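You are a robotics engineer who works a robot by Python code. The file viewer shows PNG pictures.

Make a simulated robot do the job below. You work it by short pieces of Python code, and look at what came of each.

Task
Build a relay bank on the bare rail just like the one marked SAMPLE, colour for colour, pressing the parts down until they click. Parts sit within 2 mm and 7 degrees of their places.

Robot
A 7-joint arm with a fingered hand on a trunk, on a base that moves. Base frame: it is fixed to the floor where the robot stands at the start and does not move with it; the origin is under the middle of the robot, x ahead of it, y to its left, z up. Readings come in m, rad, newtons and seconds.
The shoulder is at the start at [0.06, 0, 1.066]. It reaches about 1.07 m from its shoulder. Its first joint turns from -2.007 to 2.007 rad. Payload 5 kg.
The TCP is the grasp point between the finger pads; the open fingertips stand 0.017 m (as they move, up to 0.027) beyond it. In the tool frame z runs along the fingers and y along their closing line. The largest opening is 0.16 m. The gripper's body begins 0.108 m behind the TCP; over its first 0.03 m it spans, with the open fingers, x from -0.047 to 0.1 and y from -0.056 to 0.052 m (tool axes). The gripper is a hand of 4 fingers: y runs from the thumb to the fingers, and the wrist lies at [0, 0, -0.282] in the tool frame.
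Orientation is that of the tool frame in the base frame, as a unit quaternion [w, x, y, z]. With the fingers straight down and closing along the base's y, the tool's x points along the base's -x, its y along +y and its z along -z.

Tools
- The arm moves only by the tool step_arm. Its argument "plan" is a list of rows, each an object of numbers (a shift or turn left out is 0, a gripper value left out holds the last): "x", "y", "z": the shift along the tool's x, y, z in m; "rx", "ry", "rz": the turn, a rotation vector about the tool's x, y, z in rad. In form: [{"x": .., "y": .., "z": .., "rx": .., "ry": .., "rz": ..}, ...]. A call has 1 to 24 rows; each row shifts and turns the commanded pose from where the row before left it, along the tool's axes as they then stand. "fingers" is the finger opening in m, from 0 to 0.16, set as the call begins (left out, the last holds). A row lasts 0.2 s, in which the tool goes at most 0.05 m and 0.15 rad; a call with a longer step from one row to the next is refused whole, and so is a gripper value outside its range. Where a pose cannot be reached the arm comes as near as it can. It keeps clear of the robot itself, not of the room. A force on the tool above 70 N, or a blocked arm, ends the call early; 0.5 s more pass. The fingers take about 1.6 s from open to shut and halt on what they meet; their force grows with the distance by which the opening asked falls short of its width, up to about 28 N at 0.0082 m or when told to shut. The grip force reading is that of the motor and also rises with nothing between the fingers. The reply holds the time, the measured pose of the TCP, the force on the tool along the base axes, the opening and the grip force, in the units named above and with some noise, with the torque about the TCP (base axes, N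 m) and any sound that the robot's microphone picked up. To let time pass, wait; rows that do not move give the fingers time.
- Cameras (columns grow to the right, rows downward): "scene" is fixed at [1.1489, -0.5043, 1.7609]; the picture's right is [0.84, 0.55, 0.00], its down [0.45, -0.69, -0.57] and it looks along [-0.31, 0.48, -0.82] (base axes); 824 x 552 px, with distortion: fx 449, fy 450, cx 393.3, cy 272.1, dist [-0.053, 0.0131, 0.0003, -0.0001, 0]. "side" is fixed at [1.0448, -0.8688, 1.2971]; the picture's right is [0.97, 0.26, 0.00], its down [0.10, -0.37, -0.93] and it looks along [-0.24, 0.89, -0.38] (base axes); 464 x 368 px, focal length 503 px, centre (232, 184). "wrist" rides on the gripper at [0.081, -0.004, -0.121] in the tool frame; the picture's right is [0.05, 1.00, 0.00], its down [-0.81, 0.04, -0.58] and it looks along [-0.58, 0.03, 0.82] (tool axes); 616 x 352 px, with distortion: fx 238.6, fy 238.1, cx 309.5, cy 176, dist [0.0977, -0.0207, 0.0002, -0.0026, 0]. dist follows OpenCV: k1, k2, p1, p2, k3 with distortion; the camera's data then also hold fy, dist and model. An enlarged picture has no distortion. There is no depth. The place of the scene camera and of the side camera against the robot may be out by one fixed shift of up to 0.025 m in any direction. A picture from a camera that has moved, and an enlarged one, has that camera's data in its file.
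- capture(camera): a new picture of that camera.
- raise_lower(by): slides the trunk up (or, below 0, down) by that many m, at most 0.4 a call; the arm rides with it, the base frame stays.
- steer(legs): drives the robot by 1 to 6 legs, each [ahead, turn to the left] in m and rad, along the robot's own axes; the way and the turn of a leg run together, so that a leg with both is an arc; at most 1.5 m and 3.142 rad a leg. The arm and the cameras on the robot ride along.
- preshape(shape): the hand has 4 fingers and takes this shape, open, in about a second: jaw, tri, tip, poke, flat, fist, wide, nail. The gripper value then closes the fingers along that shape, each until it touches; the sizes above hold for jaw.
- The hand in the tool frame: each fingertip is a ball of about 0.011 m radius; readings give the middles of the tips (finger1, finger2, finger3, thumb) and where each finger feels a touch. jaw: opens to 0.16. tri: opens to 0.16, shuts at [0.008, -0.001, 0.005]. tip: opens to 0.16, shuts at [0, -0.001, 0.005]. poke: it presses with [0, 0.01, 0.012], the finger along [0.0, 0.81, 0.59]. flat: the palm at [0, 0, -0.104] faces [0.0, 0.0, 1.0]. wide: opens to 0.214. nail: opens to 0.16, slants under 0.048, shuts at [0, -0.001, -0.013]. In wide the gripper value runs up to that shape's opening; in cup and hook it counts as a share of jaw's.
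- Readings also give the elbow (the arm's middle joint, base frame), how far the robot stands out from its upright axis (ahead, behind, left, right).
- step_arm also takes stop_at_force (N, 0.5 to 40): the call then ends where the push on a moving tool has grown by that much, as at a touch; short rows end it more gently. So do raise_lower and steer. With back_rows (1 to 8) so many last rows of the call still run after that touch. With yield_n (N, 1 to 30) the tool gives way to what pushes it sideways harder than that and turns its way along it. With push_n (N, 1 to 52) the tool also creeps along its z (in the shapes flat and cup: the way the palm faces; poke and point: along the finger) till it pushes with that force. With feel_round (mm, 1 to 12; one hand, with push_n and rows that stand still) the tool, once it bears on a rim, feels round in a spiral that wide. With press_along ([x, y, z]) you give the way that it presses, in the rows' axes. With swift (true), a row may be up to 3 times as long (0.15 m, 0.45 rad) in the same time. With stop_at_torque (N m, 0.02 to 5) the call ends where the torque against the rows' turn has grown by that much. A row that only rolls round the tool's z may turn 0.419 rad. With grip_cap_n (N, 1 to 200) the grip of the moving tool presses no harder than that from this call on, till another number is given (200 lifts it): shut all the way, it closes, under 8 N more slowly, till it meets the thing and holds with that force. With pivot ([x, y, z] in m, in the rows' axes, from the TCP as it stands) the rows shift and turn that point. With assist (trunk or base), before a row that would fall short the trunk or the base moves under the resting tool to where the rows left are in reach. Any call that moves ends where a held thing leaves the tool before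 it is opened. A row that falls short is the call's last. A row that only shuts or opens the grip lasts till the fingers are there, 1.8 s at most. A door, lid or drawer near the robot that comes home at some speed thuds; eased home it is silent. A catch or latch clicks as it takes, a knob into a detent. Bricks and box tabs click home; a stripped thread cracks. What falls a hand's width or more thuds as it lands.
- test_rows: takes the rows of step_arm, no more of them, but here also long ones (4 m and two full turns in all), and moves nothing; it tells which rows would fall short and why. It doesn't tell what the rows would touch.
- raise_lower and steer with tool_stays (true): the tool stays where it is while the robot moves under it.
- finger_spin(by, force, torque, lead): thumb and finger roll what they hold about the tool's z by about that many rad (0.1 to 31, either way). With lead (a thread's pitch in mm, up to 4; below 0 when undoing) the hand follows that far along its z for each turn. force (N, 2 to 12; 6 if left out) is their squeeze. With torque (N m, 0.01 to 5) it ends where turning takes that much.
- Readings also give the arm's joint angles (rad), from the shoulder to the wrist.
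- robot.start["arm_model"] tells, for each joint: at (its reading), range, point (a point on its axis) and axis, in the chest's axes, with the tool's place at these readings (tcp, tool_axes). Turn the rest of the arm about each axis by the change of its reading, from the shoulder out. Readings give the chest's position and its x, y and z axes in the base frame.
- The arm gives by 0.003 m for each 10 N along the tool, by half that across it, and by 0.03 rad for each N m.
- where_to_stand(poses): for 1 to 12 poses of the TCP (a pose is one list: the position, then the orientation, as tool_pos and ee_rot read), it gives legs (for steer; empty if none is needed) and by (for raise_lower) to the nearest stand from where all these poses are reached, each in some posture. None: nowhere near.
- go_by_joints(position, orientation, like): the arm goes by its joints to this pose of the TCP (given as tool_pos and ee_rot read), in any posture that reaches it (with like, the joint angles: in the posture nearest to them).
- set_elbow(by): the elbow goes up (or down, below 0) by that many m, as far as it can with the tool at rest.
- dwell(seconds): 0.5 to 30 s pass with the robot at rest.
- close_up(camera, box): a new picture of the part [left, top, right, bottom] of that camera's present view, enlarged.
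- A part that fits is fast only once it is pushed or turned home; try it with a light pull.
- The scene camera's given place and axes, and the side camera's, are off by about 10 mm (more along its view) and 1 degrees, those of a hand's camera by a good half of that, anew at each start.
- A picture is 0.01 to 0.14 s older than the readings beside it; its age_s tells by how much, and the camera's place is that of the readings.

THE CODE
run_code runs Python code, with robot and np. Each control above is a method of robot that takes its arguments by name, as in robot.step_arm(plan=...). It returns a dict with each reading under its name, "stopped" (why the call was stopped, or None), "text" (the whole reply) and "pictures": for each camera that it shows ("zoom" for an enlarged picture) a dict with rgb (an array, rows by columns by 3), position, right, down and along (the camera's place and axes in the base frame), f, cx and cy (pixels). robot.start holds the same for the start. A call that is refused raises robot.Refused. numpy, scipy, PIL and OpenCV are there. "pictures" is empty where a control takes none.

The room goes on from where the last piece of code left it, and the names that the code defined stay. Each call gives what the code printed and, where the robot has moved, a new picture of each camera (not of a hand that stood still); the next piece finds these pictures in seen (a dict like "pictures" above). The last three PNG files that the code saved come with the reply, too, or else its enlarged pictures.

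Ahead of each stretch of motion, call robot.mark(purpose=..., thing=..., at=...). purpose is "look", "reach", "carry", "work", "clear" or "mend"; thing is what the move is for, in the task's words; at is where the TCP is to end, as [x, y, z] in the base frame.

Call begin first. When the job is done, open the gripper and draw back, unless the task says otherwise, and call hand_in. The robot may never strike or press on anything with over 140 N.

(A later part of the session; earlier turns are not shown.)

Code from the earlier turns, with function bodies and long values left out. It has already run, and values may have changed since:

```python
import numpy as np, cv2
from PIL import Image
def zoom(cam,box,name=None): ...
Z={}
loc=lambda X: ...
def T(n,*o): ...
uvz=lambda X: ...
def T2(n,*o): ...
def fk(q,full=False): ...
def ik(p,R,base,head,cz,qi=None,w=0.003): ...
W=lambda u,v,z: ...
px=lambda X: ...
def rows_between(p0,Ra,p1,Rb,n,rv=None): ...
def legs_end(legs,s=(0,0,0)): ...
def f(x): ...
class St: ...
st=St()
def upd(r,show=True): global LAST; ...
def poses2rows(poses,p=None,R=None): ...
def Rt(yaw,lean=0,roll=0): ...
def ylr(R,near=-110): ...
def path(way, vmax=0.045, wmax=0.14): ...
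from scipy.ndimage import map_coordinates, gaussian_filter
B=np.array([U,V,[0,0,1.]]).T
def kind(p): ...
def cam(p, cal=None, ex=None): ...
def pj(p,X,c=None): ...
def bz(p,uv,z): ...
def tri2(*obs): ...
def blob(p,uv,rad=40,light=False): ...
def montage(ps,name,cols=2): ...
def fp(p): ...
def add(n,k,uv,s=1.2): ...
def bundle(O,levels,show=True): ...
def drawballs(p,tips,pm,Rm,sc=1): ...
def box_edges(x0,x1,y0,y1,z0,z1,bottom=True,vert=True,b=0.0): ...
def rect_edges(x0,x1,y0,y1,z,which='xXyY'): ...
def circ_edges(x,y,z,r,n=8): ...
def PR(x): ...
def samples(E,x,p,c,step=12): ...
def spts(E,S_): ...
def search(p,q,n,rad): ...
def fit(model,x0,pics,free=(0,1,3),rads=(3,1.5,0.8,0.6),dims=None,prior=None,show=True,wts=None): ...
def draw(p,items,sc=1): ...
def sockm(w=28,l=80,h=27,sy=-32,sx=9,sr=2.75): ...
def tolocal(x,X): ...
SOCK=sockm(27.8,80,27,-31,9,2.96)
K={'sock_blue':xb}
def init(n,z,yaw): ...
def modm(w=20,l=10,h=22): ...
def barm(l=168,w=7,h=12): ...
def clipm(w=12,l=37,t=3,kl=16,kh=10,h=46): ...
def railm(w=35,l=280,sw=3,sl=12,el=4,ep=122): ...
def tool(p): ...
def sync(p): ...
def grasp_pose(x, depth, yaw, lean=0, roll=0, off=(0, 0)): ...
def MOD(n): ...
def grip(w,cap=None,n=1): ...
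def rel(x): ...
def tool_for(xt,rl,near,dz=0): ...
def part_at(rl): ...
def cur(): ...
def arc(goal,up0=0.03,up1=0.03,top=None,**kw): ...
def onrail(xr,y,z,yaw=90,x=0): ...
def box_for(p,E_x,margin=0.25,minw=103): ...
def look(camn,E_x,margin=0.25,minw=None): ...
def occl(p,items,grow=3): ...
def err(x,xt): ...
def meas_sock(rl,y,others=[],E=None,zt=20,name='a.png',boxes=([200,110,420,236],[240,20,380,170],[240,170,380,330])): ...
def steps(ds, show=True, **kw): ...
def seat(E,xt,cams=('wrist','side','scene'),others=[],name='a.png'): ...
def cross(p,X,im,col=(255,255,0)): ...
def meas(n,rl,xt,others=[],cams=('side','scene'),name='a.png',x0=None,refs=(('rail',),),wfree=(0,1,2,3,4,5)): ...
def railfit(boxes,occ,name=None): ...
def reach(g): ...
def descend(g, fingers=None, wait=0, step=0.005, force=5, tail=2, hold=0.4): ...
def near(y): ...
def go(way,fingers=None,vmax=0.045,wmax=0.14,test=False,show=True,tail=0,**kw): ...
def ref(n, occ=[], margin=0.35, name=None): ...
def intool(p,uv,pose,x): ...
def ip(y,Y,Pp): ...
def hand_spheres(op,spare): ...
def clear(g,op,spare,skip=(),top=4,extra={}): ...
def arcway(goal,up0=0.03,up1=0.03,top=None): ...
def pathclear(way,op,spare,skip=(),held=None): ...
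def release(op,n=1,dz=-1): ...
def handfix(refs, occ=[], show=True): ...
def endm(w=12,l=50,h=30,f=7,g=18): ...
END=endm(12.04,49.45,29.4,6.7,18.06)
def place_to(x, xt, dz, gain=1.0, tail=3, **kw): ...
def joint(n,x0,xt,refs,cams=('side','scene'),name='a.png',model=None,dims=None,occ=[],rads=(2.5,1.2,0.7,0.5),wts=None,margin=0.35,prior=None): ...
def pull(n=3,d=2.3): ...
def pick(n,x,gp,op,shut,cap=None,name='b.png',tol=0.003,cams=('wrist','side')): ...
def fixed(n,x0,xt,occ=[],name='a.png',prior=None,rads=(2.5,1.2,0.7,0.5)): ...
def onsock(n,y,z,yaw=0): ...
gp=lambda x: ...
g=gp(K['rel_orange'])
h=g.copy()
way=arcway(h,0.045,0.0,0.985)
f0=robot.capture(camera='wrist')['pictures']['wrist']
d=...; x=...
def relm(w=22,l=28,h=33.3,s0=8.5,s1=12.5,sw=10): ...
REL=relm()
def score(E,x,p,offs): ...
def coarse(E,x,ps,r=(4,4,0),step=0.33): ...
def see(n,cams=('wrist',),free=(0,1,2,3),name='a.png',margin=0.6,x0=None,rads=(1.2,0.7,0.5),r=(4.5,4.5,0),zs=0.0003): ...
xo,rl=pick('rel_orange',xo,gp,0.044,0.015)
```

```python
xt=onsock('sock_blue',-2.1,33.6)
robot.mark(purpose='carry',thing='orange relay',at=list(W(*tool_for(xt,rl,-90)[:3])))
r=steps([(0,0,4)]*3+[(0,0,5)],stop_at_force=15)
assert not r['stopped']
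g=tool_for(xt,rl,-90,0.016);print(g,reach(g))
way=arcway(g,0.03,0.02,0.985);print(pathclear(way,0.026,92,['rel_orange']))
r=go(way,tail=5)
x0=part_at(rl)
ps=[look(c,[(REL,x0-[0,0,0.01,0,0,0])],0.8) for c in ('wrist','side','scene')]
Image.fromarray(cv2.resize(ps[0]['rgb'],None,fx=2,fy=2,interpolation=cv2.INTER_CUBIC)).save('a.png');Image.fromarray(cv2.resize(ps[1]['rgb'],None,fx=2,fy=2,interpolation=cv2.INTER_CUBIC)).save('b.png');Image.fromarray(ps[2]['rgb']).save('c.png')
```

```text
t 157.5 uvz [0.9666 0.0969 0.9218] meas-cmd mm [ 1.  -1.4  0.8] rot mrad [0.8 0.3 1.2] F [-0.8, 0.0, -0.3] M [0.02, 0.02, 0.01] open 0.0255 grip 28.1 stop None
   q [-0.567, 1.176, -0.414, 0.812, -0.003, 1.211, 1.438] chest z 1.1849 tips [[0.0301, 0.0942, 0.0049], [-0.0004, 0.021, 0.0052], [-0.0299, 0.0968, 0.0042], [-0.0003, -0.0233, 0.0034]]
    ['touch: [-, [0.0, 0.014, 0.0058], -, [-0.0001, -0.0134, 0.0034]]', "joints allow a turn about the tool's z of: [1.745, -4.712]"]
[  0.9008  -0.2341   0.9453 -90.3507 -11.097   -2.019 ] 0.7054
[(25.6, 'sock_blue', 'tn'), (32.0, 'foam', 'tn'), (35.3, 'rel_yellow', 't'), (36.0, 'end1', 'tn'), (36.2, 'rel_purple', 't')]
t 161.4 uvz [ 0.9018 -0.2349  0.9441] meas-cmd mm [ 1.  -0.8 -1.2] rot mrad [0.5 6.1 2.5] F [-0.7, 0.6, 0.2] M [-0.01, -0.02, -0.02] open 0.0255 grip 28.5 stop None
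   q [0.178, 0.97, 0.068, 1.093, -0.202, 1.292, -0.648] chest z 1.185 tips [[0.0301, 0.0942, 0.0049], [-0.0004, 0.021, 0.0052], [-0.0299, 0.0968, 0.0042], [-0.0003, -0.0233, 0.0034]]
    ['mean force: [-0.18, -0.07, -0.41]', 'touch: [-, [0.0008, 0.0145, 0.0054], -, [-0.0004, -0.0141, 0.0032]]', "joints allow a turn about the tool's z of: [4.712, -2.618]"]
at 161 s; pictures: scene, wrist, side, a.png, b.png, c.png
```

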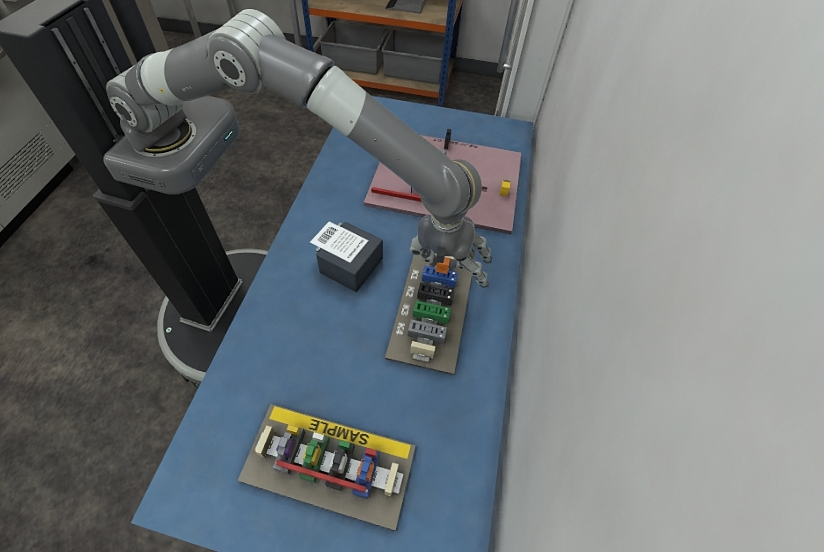

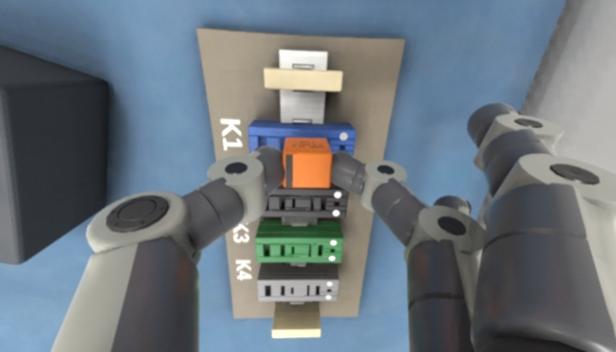

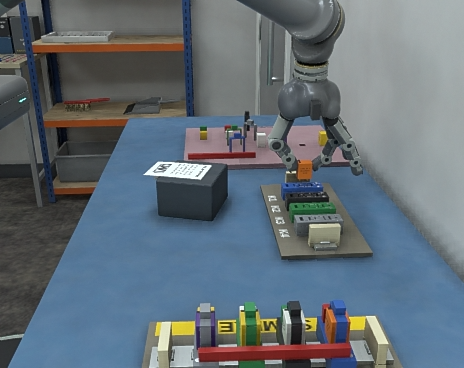

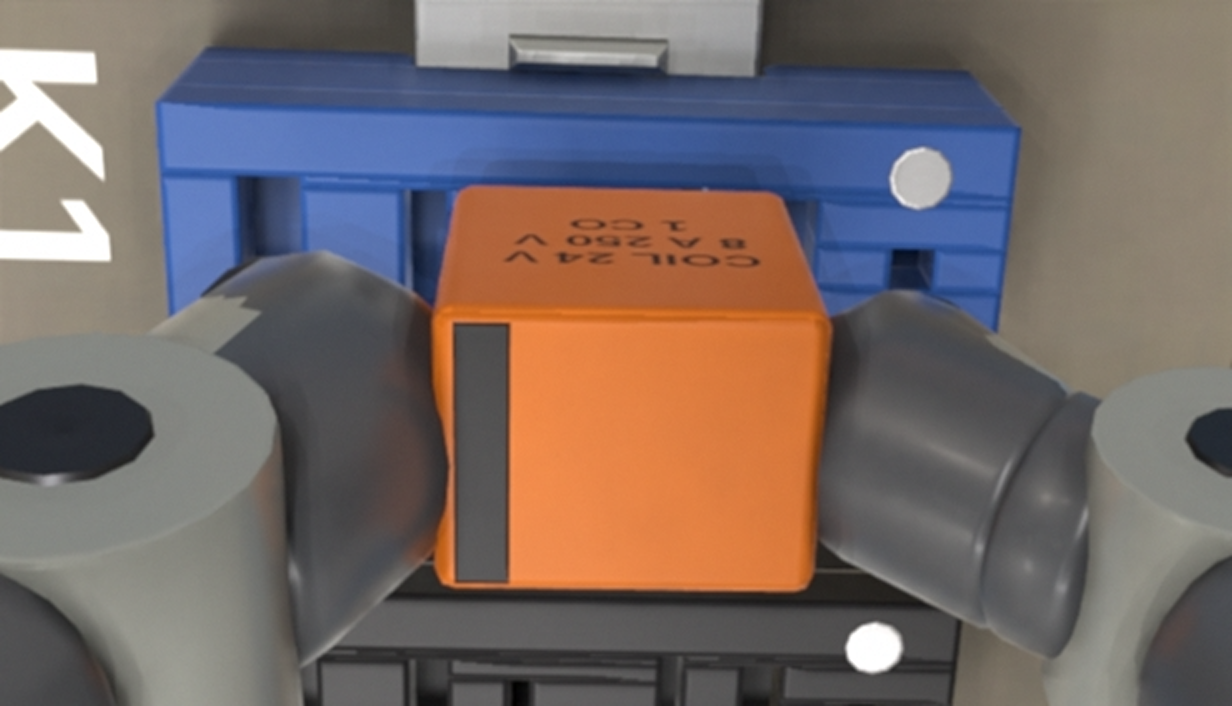

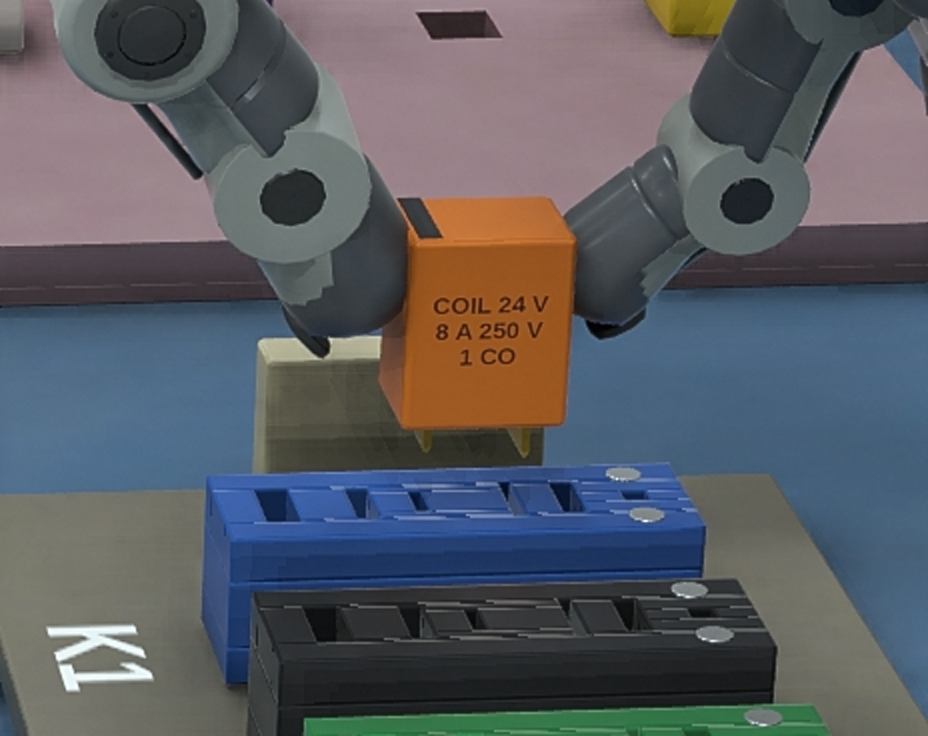

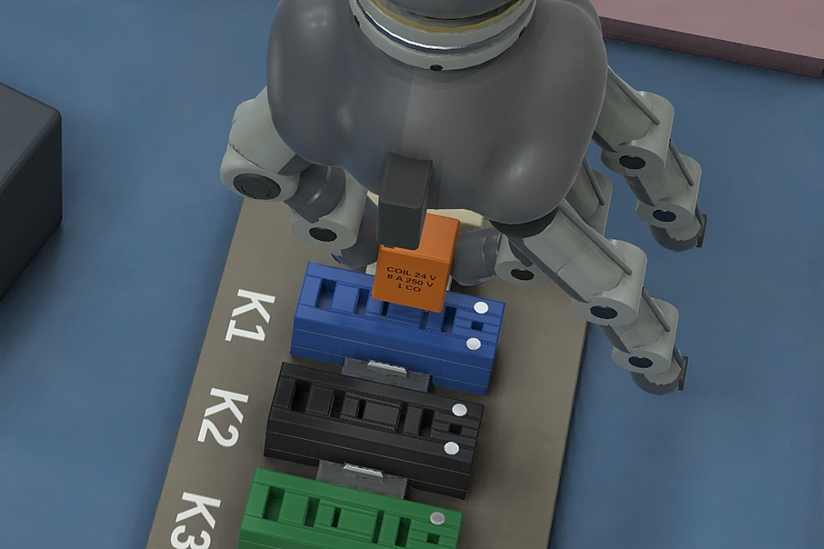

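```python
def handmask(p,op,spare=95,grow=0.0005,only=None):
    X,r,tg=hand_spheres(op,spare);X=(X@st.R.T+st.p)@B;c=cam(p);m=np.zeros(p['rgb'].shape[:2],np.uint8);Zc=(X-c[1])@c[0][2];q=pj(p,X,c)
    for a,z,rr,t in zip(q,Zc,r,tg):
        if z>0.04 and t not in('cam',) and (only is None or t in only) and np.abs(a).max()<5000: cv2.circle(m,(int(a[0]),int(a[1])),int((rr+grow)*p['f']/z),1,-1)
    return m>0
def addmask(p,m):
    q=dict(p);q['mask']=m if p.get('mask') is None else (p['mask']|m);return q
def joint(n,x0,xt,refs,cams=('side','scene'),name='a.png',model=None,dims=None,occ=[],rads=(1.2,0.7,0.5),wts=None,margin=0.5,prior=None,rl=None,op=None,cr=(2.5,2.5,2)):
    E=MOD(n);f0=robot.capture(camera='wrist')['pictures']['wrist'];sync(f0)
    if rl is not None: x0=part_at(rl)
    ex,f0=handfix(refs,[(E,x0)]+occ);f0['ex']=ex
    st.p,st.R=tool(f0)
    if rl is not None: x0=part_at(rl)
    p=zoom('wrist',box_for(f0,[(E,x0)],margin));p['ex']=ex
    ps=[p]+[look(c,[(E,x0)],0.5) for c in cams];ps=[occl(q,occ) if occ and i else q for i,q in enumerate(ps)]
    if op: ps=[addmask(q,handmask(q,op,grow=-0.002)) for q in ps]
    x1=coarse(E,x0,ps,cr,0.5)
    pr={3:(x0[3],1.5),4:(x0[4],1.5),5:(x0[5],1.5)};pr.update(prior or {})
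    out=fit(model or E,x1,ps,free=(0,1,2,3,4,5),rads=rads,dims=dims,wts=wts or [0.6]+[1]*len(cams),prior=pr)
    x=out[0] if dims else out
    if dims: E=model(*out[1])
    print('predicted err',err(x0,xt),'\njoint err',err(x,xt));montage([draw(q,[(E,x)]) for q in ps],name);return out
def socks_fixed(names,occ):
    for n in names:
        ps=[occl(look(c,[(SOCK,K[n])],0.3),occ+[(SOCK,K[m]) for m in ('sock_blue','sock_black','sock_green','sock_grey') if K[m][1]<K[n][1]-0.01]) for c in ('side','scene')]
        x=fit(SOCK,K[n],ps,free=(0,1,2,3),rads=(1.2,0.7,0.5),show=False);print(n,'off rail place',err(x,onrail(K['rail'],dict(sock_blue=75,sock_black=25,sock_green=-25,sock_grey=-75)[n],20.2)),'vs K',err(x,K[n]))
socks_fixed(['sock_blue','sock_black','sock_green','sock_grey'],[(REL,x0),(END,K['end2'])])
x=joint('rel_orange',None,xt,['sock_blue','sock_black','sock_green'],rl=rl,op=0.025)
```

```text
sock_blue off rail place [ 0.38 -0.23  0.35 -0.3   0.    0.  ] vs K [-0.03 -0.23  0.33 -0.3   0.    0.  ]
sock_black off rail place [ 0.35  0.02  0.14 -0.13  0.    0.  ] vs K [ 0.03  0.23 -0.3  -0.13  0.    0.  ]
sock_green off rail place [ 0.54  0.11  0.25 -0.15  0.    0.  ] vs K [-0.02  0.08  0.16 -0.15  0.    0.  ]
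sock_grey off rail place [ 0.66 -0.16  0.43  0.    0.    0.  ] vs K [0.07 0.05 0.17 0.   0.   0.  ]
sync shift mm [ 0.6  0.8 -0.5] pose [ 0.9014 -0.2333  0.9448] [-90.17 -11.35  -1.67]
handfix [ 0.2   0.35 -0.71 -0.01 -0.11  0.06]
Traceback (most recent call last):
  File "code81", line 29, in <module>
    x=joint('rel_orange',None,xt,['sock_blue','sock_black','sock_green'],rl=rl,op=0.025)
  File "code81", line 17, in joint
    if op: ps=[addmask(q,handmask(q,op,grow=-0.002)) for q in ps]
                         ~~~~~~~~^^^^^^^^^^^^^^^^^^
  File "code81", line 5, in handmask
    if z>0.04 and t not in('cam',) and (only is None or t in only) and np.abs(a).max()<5000: cv2.circle(m,(int(a[0]),int(a[1])),int((rr+grow)*p['f']/z),1,-1)
                                                                                             ~~~~~~~~~~^^^^^^^^^^^^^^^^^^^^^^^^^^^^^^^^^^^^^^^^^^^^^^^^^^^^^^
cv2.error: OpenCV(4.12.0) /io/opencv/modules/imgproc/src/drawing.cpp:1912: error: (-215:Assertion failed) radius >= 0 && thickness <= MAX_THICKNESS && 0 <= shift && shift <= XY_SHIFT in function 'circle'
at 161 s; pictures: 589_zoom.png, 591_zoom.png, 593_zoom.png
```

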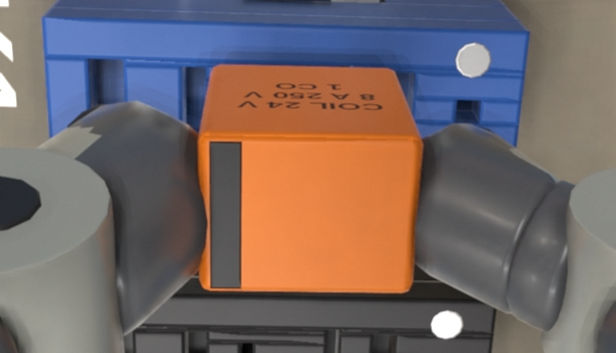

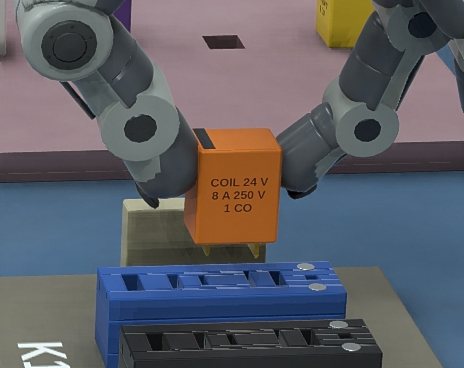

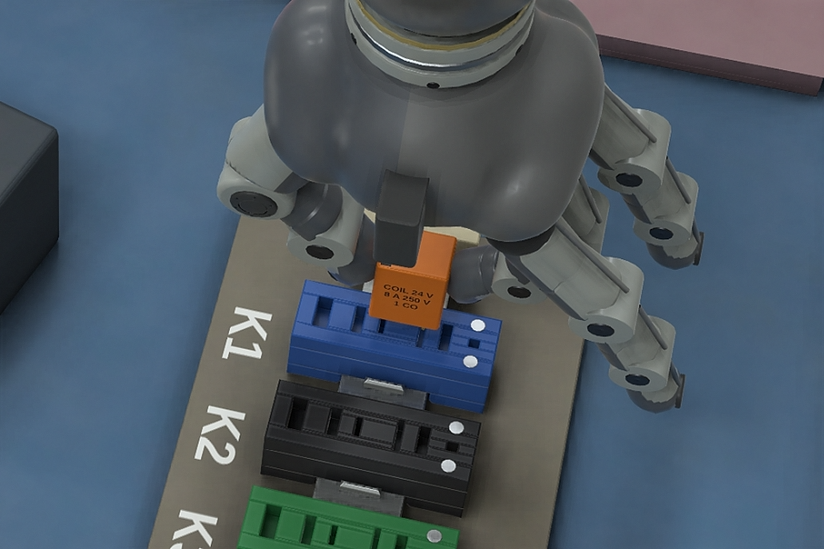

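```python
import inspect
print(cur()); print(xt); print(part_at(rl))
for k,v in K.items(): print(k,np.round(v,4))
```

```text
[  0.9012  -0.2337   0.9456 -90.1472 -11.4515  -1.7309]
[ 0.9005 -0.2333  0.9321 89.7304  0.      0.    ]
[ 0.901  -0.2329  0.9485 89.9902  0.3551  0.2819]
sock_blue [ 0.8984 -0.2333  0.8985 89.7304  0.      0.    ]
sock_green [ 0.8981 -0.3333  0.8986 89.7304  0.      0.    ]
sock_black [ 0.8981 -0.2835  0.8989 89.7304  0.      0.    ]
sock_grey [ 0.8979 -0.3835  0.8988 89.7304  0.      0.    ]
rel_white [ 0.8559  0.0982  0.9073 -0.3     0.      0.    ]
rel_purple [ 0.9108  0.0984  0.9074 -0.3     0.      0.    ]
rel_orange [ 0.9658  0.0982  0.9071 -0.3     0.      0.    ]
rel_yellow [ 1.0206  0.0978  0.9073 -0.3     0.      0.    ]
mod_green [ 0.7068  0.2236  0.8961 -0.245   0.      0.    ]
mod_red [ 0.7765  0.2234  0.896  -0.9339  0.      0.    ]
mod_yellow [ 0.7065  0.1687  0.8962 -0.3801  0.      0.    ]
mod_white [ 0.7761  0.1687  0.8958 -0.6092  0.      0.    ]
end1 [  0.8981  -0.1869   0.9088 -90.4479   0.9537  -0.1553]
end2 [  0.8972  -0.4307   0.9088 -90.5078   0.9406  -0.1373]
bar [ 0.7489  0.0087  0.8879 -0.1753  0.      0.    ]
clip_blue [  0.7888   0.0395   0.9179 -79.4541   0.       0.    ]
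clip_green [  0.7866   0.1131   0.9179 -86.6218   0.       0.    ]
clip_grey [ 0.8336  0.1607  0.9182 48.2421  0.      0.    ]
clip_black [0.8337 0.2545 0.918  0.     0.     0.    ]
rail [ 0.8977 -0.3083  0.8783 -0.2696  0.      0.    ]
at 161 s; pictures: none, as the robot has not moved
```

```python
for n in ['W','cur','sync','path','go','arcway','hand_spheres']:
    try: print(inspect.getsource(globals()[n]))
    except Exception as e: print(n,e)
def handmask(p,op,spare=95,grow=0.0005,only=None):
    X,r,tg=hand_spheres(op,spare);X=(X@st.R.T+st.p)@B;c=cam(p);m=np.zeros(p['rgb'].shape[:2],np.uint8);Zc=(X-c[1])@c[0][2];q=pj(p,X,c)
    for a,z,rr,t in zip(q,Zc,r,tg):
        if z>0.04 and t not in('cam',) and (only is None or t in only) and np.abs(a).max()<5000: cv2.circle(m,(int(a[0]),int(a[1])),max(0,int((rr+grow)*p['f']/z)),1,-1)
    return m>0
x=joint('rel_orange',None,xt,['sock_blue','sock_black','sock_green'],rl=rl,op=0.028)
```

```text
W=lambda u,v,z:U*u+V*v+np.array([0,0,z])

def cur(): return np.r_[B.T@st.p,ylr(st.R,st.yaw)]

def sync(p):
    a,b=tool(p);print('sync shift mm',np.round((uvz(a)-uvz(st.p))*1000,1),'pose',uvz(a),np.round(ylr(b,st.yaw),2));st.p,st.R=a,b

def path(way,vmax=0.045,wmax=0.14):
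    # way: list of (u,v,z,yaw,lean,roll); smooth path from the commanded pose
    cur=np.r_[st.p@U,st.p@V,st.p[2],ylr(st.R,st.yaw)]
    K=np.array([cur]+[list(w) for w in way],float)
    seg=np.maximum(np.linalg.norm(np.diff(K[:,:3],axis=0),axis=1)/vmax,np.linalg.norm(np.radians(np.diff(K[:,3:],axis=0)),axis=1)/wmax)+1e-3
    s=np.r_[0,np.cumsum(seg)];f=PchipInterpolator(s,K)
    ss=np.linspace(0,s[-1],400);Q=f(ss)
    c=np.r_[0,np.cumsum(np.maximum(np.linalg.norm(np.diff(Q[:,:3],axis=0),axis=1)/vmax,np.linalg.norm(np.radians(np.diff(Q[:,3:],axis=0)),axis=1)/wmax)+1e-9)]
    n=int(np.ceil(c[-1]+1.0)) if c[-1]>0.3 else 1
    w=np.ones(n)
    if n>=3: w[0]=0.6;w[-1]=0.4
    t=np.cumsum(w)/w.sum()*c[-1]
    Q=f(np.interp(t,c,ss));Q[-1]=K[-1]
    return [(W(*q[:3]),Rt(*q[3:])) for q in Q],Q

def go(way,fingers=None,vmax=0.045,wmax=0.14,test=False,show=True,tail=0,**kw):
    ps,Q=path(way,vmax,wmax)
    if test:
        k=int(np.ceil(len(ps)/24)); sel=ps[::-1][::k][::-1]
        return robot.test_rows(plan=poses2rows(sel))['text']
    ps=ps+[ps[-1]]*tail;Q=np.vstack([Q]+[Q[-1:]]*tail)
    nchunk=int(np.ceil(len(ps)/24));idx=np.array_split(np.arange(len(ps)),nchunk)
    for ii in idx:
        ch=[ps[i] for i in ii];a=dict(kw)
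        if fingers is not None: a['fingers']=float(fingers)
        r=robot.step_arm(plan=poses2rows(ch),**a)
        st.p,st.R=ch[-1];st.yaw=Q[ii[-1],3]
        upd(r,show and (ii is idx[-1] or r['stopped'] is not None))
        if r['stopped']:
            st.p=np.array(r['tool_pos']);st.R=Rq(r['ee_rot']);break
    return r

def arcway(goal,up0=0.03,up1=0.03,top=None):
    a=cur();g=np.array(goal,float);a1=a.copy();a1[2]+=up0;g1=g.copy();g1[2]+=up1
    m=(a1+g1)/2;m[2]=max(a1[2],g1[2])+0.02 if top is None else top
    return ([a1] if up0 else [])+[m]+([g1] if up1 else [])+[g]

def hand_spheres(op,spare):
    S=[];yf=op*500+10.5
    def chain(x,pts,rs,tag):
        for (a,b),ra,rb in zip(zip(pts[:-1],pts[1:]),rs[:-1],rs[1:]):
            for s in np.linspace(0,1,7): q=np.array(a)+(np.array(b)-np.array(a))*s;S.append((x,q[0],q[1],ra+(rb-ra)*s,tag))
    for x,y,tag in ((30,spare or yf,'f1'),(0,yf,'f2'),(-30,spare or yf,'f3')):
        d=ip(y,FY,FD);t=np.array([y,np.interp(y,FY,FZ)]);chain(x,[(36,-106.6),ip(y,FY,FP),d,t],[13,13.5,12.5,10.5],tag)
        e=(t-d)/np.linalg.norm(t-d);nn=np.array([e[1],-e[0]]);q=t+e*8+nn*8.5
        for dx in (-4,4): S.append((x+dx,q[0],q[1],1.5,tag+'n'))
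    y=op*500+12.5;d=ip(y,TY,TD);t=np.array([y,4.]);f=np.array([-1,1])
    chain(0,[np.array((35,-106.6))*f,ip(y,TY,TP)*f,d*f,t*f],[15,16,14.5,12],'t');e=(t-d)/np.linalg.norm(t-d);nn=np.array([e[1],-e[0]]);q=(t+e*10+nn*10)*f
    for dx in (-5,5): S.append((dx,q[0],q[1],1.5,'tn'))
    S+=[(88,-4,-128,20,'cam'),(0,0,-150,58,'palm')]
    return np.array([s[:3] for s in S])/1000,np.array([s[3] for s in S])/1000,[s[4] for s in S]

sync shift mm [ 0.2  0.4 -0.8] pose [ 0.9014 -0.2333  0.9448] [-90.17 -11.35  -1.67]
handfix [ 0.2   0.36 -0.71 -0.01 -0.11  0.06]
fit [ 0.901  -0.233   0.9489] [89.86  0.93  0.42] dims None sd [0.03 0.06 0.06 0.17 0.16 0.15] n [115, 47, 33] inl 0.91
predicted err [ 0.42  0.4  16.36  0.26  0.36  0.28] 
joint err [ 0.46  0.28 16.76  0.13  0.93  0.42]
at 161 s; pictures: a.png
```

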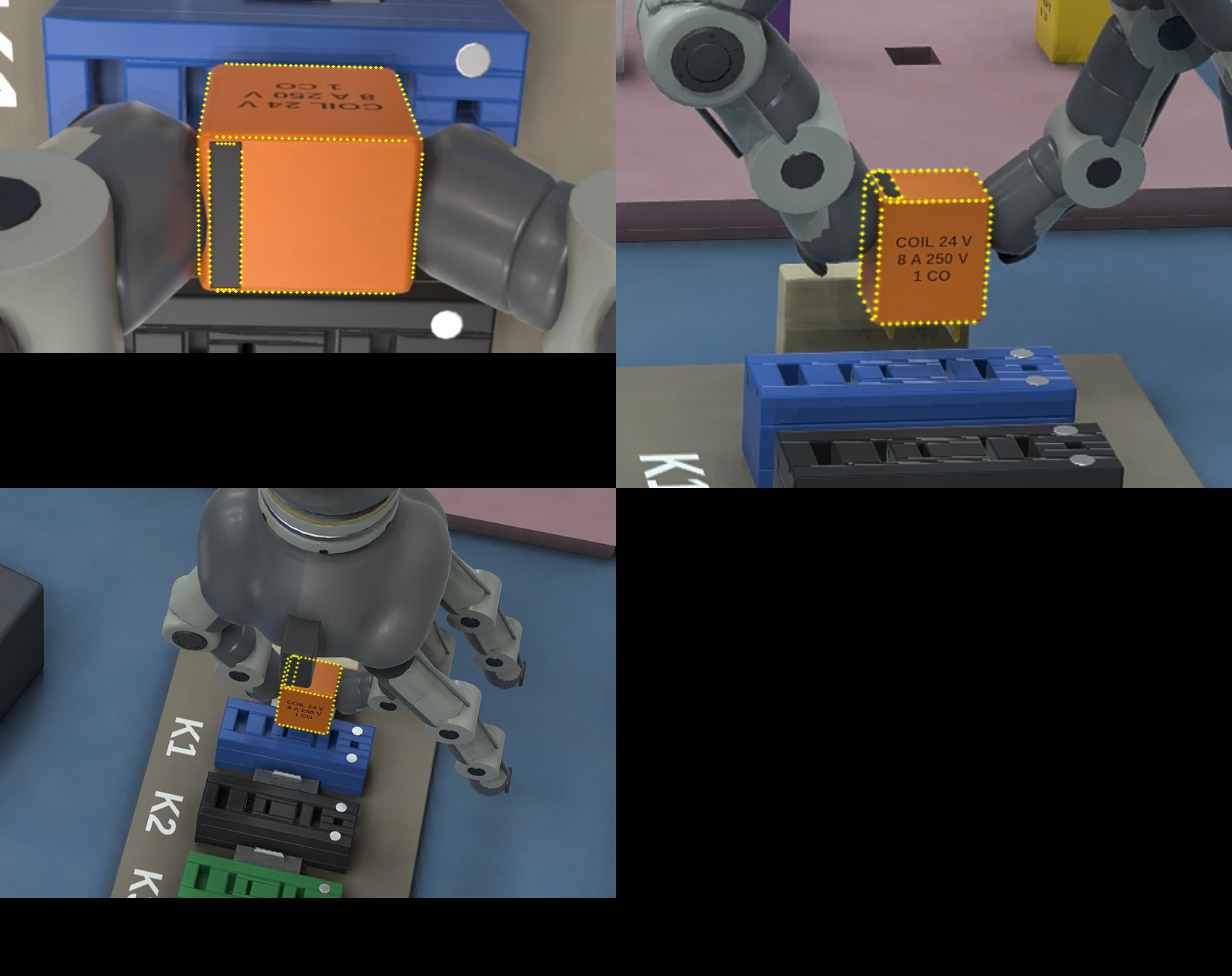

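```python
robot.mark(purpose='carry',thing='orange relay',at=list(W(xt[0],xt[1],xt[2]-0.003)))
rl=place_to(x,xt,0.009,gain=0.7,tail=2)
x=joint('rel_orange',None,xt,['sock_blue','sock_black','sock_green'],rl=rl,op=0.028)
```

```text
t 162.6 uvz [ 0.9026 -0.2358  0.9373] meas-cmd mm [ 1.9 -1.8 -0.6] rot mrad [-4.1 -4.9 -2.5] F [0.4, 0.1, -1.5] M [-0.01, 0.03, 0.02] open 0.0255 grip 27.9 stop None
   q [0.173, 0.97, 0.065, 1.112, -0.194, 1.253, -0.628] chest z 1.1849 tips [[0.0301, 0.0942, 0.0049], [-0.0004, 0.021, 0.0052], [-0.0299, 0.0968, 0.0042], [-0.0003, -0.0233, 0.0034]]
    ['mean force: [-0.25, 0.33, -0.43]', 'touch: [-, [0.0002, 0.0146, 0.0042], -, [0.0003, -0.014, 0.0031]]', "joints allow a turn about the tool's z of: [4.712, -2.618]"]
sync shift mm [ 1.5 -1.2 -1.4] pose [ 0.9022 -0.2352  0.9365] [-90.31 -10.52  -2.27]
handfix [ 0.29 -0.97 -1.13  0.07 -0.37  0.01]
fit [ 0.9018 -0.2338  0.9411] [89.63  0.37 -0.18] dims None sd [0.03 0.06 0.07 0.18 0.16 0.15] n [115, 42, 30] inl 0.92
predicted err [ 1.28 -0.39  9.09 -0.21  0.37 -0.12] 
joint err [ 1.29 -0.47  9.02 -0.1   0.37 -0.18]
at 163 s; pictures: scene, wrist, side, a.png
```

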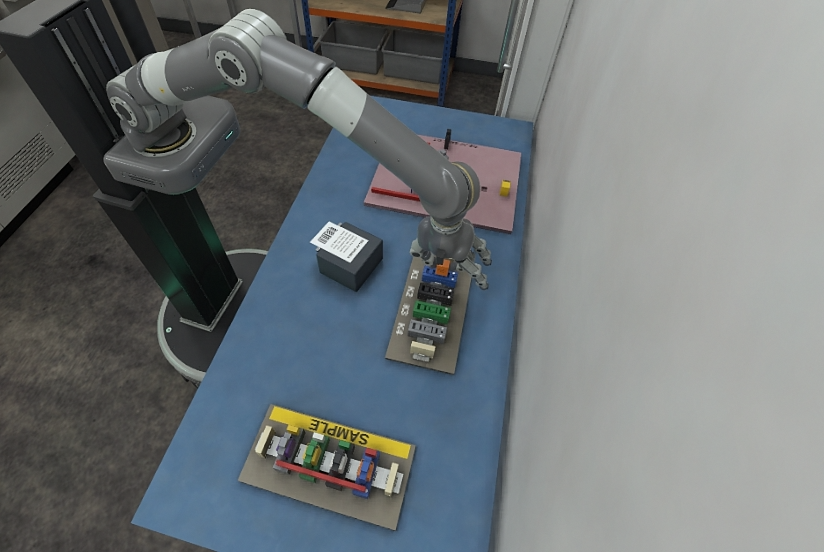

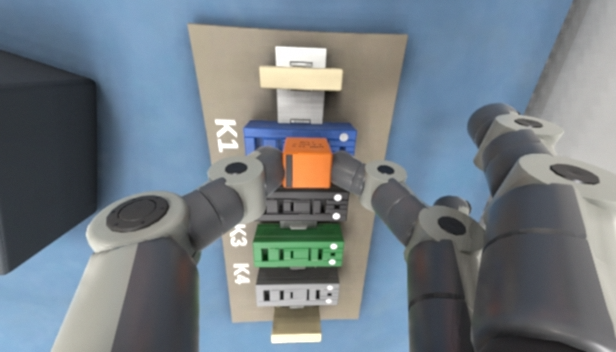

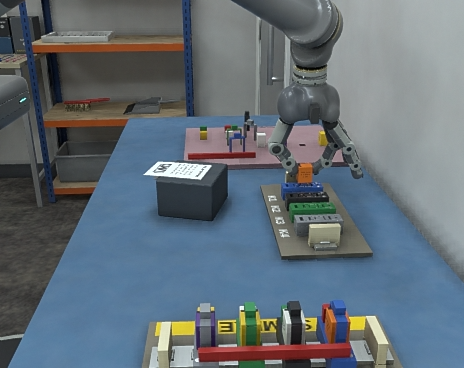

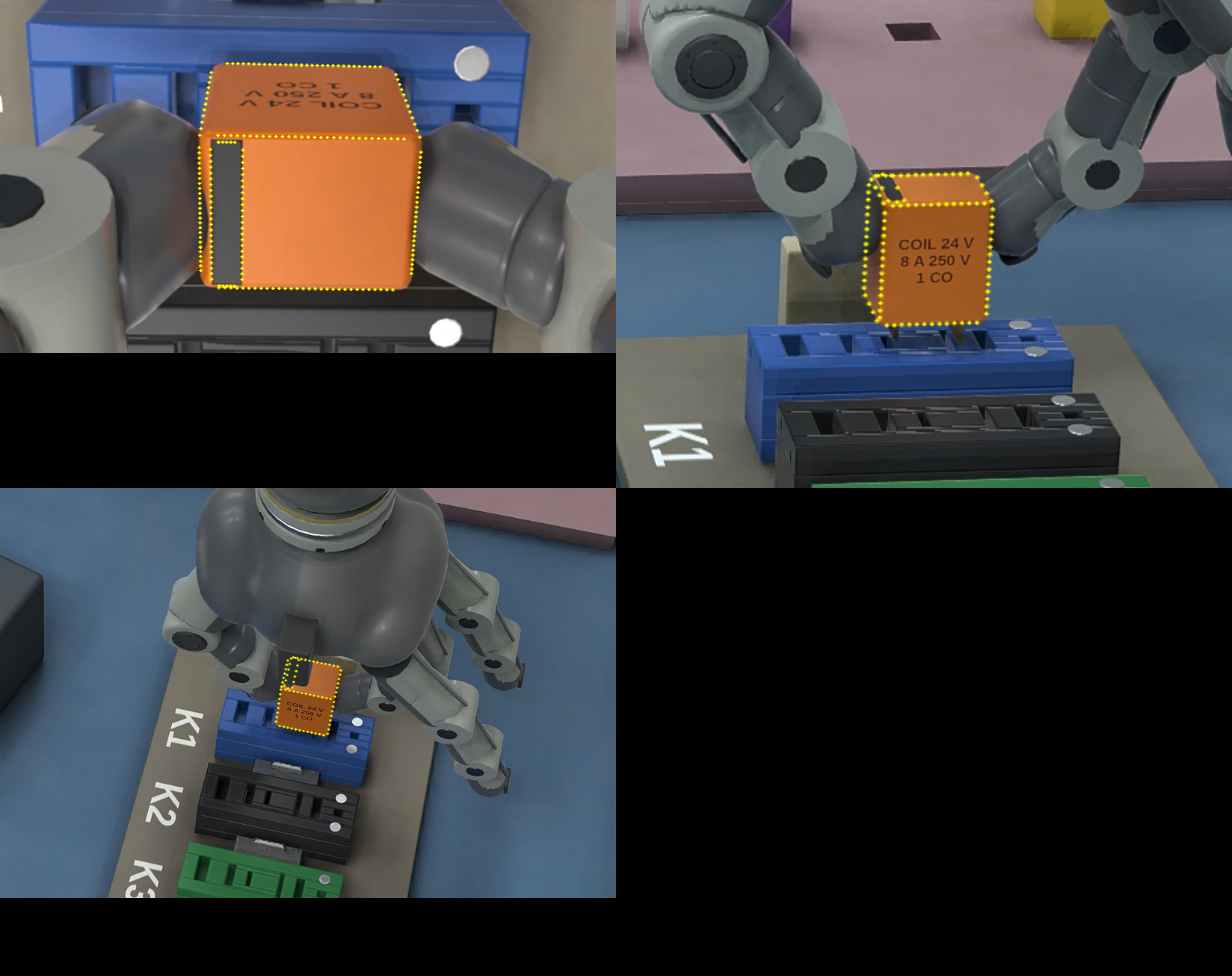

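```python
robot.mark(purpose='work',thing='orange relay',at=list(W(xt[0],xt[1],xt[2]-0.005)))
r=steps([(-1.2,0.4,-0.7),(0,0,-1.5),(0,0,-2)]+[(0,0,-2.3)]*9,stop_at_force=25)
print(r['text'][-600:])
x=joint('rel_orange',None,xt,['sock_blue','sock_black','sock_green'],rl=rl,op=0.028)
```

```text
t 165.2 uvz [ 0.9009 -0.2371  0.926 ] meas-cmd mm [ 0.1 -3.1 12.9] rot mrad [-4.4 -7.7 -2.4] F [-4.3, -2.1, 24.3] M [0.0, 0.08, 0.02] open 0.0259 grip 27.6 stop None
   q [0.176, 0.984, 0.068, 1.121, -0.182, 1.22, -0.621] chest z 1.1847 tips [[0.0301, 0.0942, 0.0049], [-0.0004, 0.021, 0.0052], [-0.0299, 0.0968, 0.0042], [-0.0003, -0.0233, 0.0034]]
    ['touch: [-, [-0.0002, 0.0138, 0.0045], -, [-0.0002, -0.0139, 0.0025]]', "joints allow a turn about the tool's z of: [4.363, -2.618]", 'heard: snap']
1, 0.0942, 0.0049], [-0.0004, 0.021, 0.0052], [-0.0299, 0.0968, 0.0042], [-0.0003, -0.0233, 0.0034]]
touch: [-, [-0.0002, 0.0138, 0.0045], -, [-0.0002, -0.0139, 0.0025]]
joint angles: [0.176, 0.984, 0.068, 1.121, -0.182, 1.22, -0.621]
elbow: [0.5803, -0.0317, 1.3654]
joints allow a turn about the tool's z of: [4.363, -2.618]
trunk travel left (down, up): [-0.795, 0.195]
robot x, y, heading: [0.1782, -0.0773, 0.252]
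stands out: [0.876, 0.302, 0.345, 0.345]
chest position: [0.1758, -0.0766, 1.1847]
chest axes: [[0.9683, 0.2496, 0.002], [-0.2496, 0.9683, 0.0], [-0.0019, -0.0005, 1.0]]
heard: snap
sync shift mm [-1.3 -0.1 11.5] pose [ 0.8995 -0.2341  0.9246] [-90.4  -10.48  -2.66]
handfix [-0.88 -0.1  -3.06 -0.04 -0.41  0.04]
fit [ 0.9005 -0.2337  0.9325] [89.67  1.09  0.06] dims None sd [0.03 0.06 0.06 0.17 0.16 0.16] n [113, 44, 30] inl 0.93
predicted err [-0.45 -0.11 -0.85 -0.26  0.36 -0.53] 
joint err [-0.03 -0.41  0.4  -0.06  1.09  0.06]
at 165 s; pictures: scene, wrist, side, a.png
```

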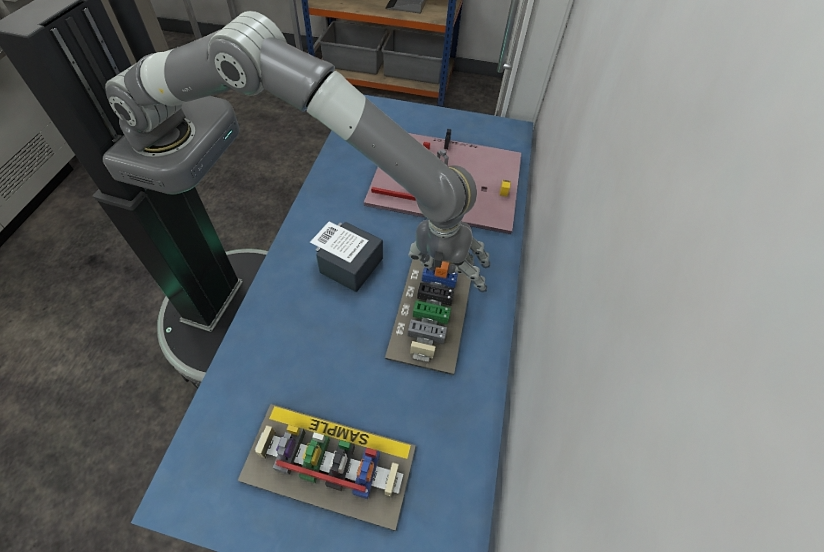

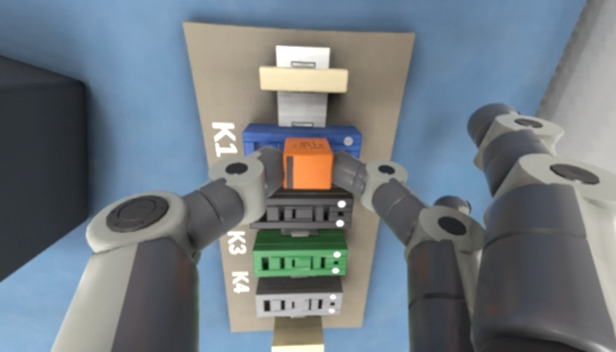

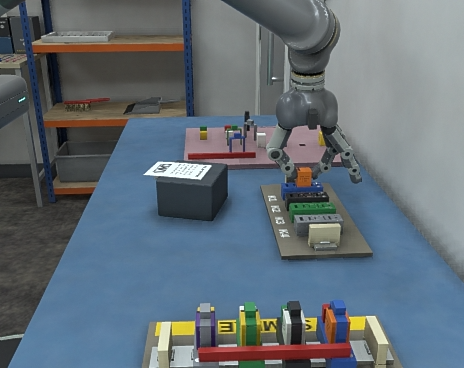

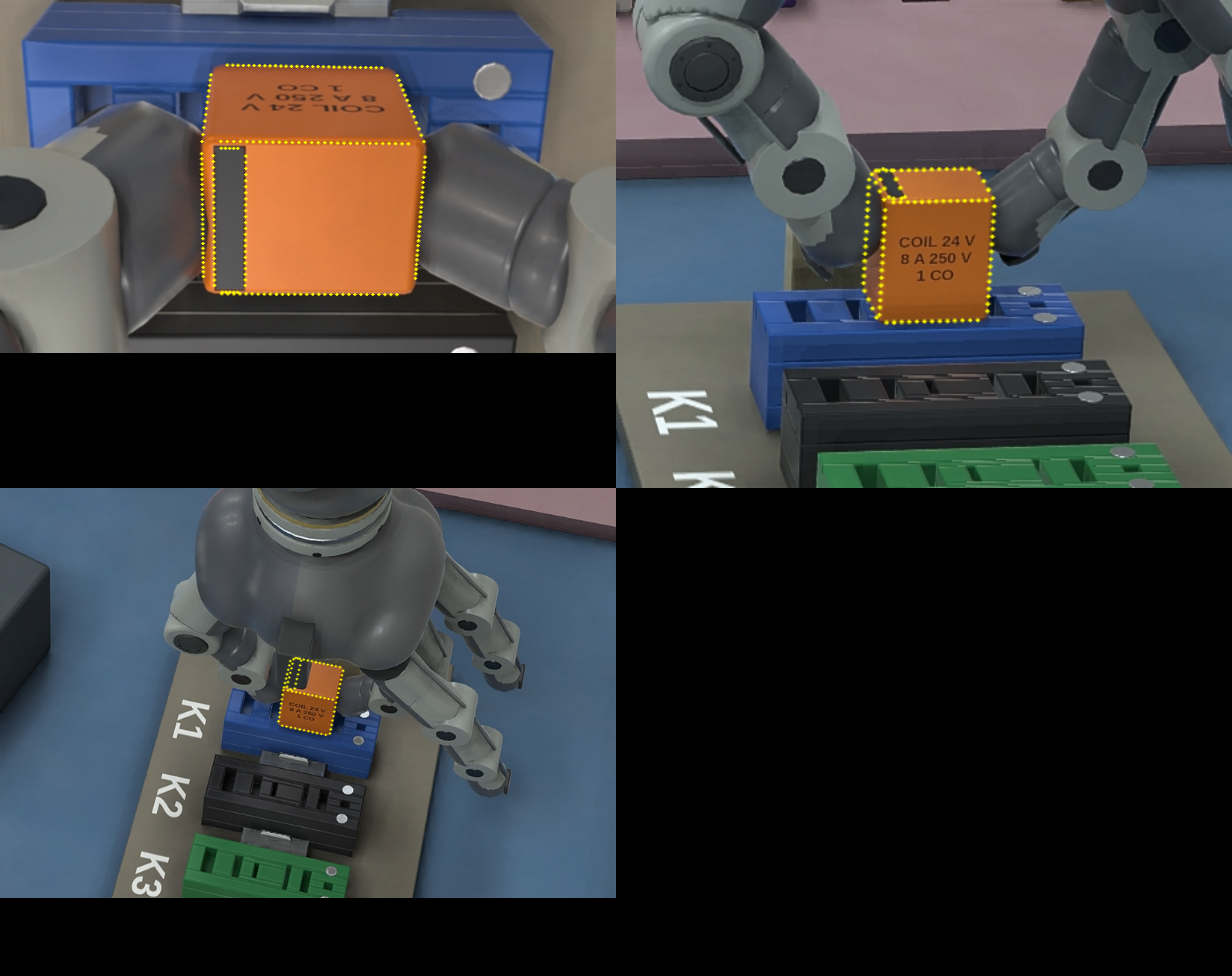

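```python
r=steps([(0,0,4)]*3+[(0,0,2)]*2+[(0,0,0)]*2)
x=joint('rel_orange',x,xt,['sock_blue','sock_black','sock_green'],op=0.028)
```

```text
t 166.7 uvz [ 0.9008 -0.2358  0.9283] meas-cmd mm [  0.5  -1.6 -15.7] rot mrad [-10.8   6.8  -0.6] F [-0.5, -2.6, -3.2] M [-0.02, 0.01, 0.01] open 0.0255 grip 28.0 stop None
   q [0.173, 0.979, 0.066, 1.119, -0.188, 1.234, -0.623] chest z 1.1862 tips [[0.0301, 0.0942, 0.0049], [-0.0004, 0.021, 0.0052], [-0.0299, 0.0968, 0.0042], [-0.0003, -0.0233, 0.0034]]
    ['mean force: [-0.35, -2.22, -3.57]', 'touch: [-, [-0.0003, 0.014, 0.0047], -, [0.0001, -0.0142, 0.0029]]', "joints allow a turn about the tool's z of: [4.712, -2.618]"]
sync shift mm [ -0.4  -0.9 -14.5] pose [ 0.8999 -0.2351  0.9295] [-90.43 -10.48  -2.23]
handfix [-0.81 -1.5   0.32 -0.05 -0.22 -0.05]
fit [ 0.9005 -0.233   0.9326] [89.62  0.07  0.16] dims None sd [0.03 0.06 0.06 0.18 0.16 0.16] n [113, 46, 30] inl 0.94
predicted err [-0.03 -0.41  0.4  -0.06  1.09  0.06] 
joint err [-0.02  0.31  0.47 -0.11  0.07  0.16]
at 167 s; pictures: scene, wrist, side, a.png
```

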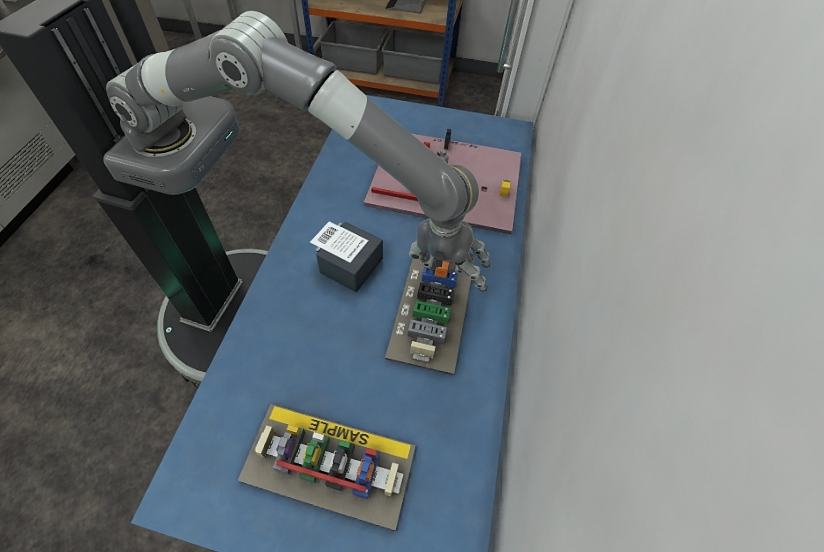

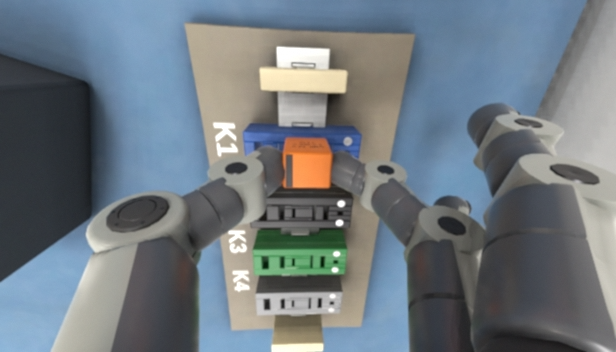

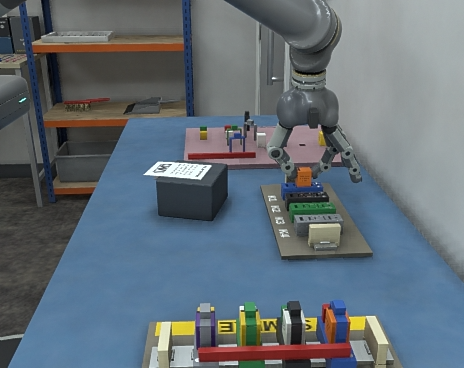

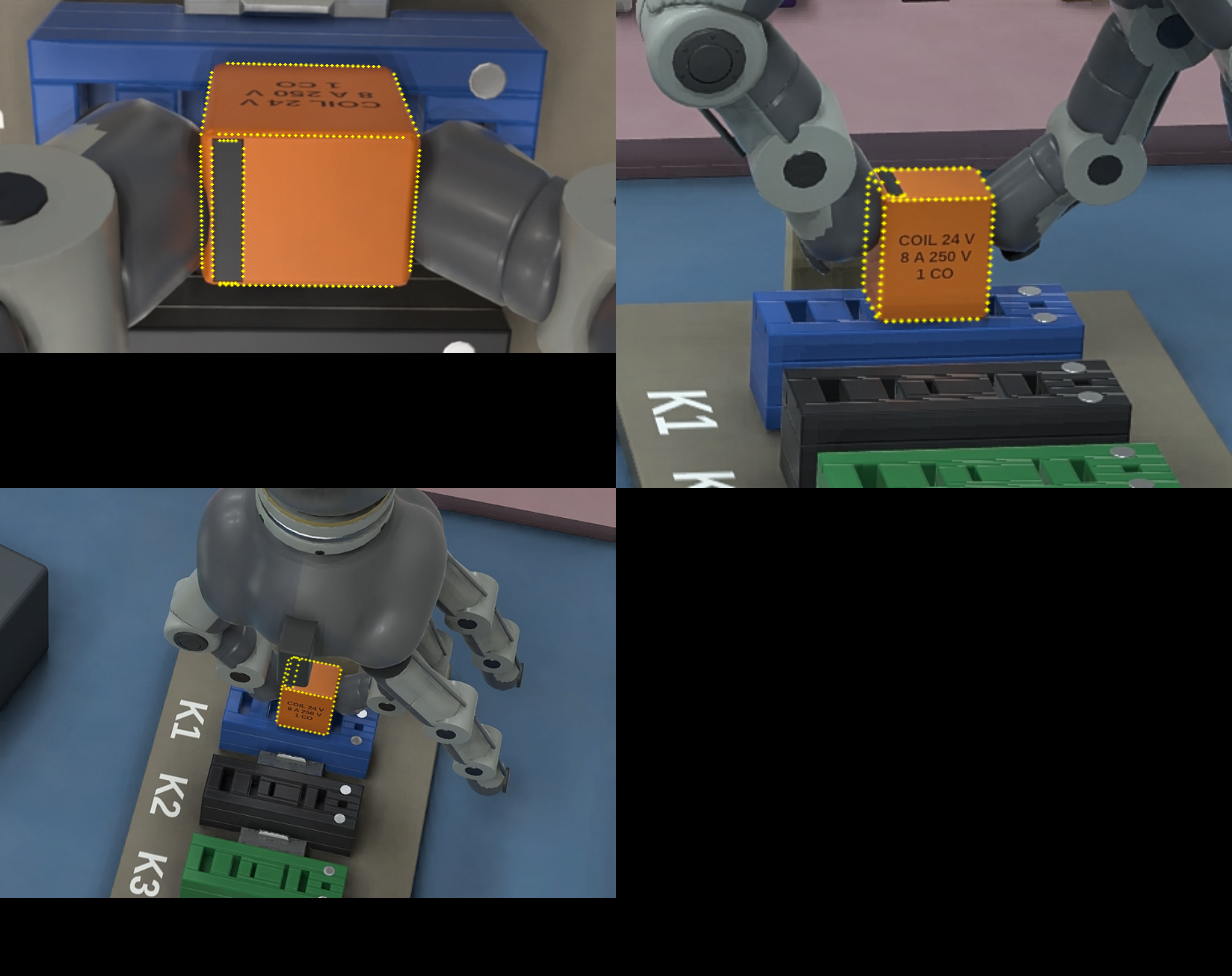

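```python
K['rel_orange']=np.r_[x[:3],89.73,0,0]
xt=onsock('sock_grey',-2.1,34)
x=K['rel_purple']
for lean in (0,-3,-5,-8,-11):
    g=np.array(grasp_pose(x,0.007,x[3]-180,lean,-2));g2=np.array(grasp_pose(xt,0.007,-90.27,lean,-2))
    print(lean,reach(g),reach(g2),clear(g,0.044,125,skip=('rel_purple',)),clear(g2,0.028,94,skip=('sock_grey',)))
```

```text
0 0.7475 0.7324 [(11.0, 'foam', 'tn'), (21.8, 'table', 'tn'), (36.2, 'rel_white', 't'), (45.2, 'clip_grey', 't')] [(32.1, 'rail', 'tn'), (32.2, 'end2', 't'), (32.4, 'sock_green', 'tn'), (47.3, 'table', 'tn')]
-3 0.7334 0.7376 [(10.8, 'foam', 'tn'), (21.6, 'table', 'tn'), (36.2, 'rel_white', 't'), (44.0, 'clip_grey', 't')] [(31.9, 'rail', 'tn'), (31.9, 'sock_green', 'tn'), (32.1, 'end2', 't'), (47.1, 'table', 'tn')]
-5 0.724 0.7412 [(10.7, 'foam', 'tn'), (21.5, 'table', 'tn'), (36.2, 'rel_white', 't'), (43.0, 'clip_grey', 't')] [(31.5, 'sock_green', 'tn'), (31.7, 'rail', 'tn'), (32.1, 'end2', 't'), (46.9, 'table', 'tn')]
-8 0.7099 0.7467 [(10.5, 'foam', 'tn'), (21.3, 'table', 'tn'), (36.2, 'rel_white', 't'), (41.6, 'clip_grey', 't')] [(31.0, 'sock_green', 'tn'), (31.6, 'rail', 'tn'), (32.1, 'end2', 't'), (46.7, 'table', 'tn')]
-11 0.696 0.7524 [(10.3, 'foam', 'tn'), (21.1, 'table', 'tn'), (36.2, 'rel_white', 't'), (40.0, 'clip_grey', 't')] [(30.6, 'sock_green', 'tn'), (31.5, 'rail', 'tn'), (32.1, 'end2', 't'), (46.6, 'table', 'tn')]
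at 167 s; pictures: none, as the robot has not moved
```

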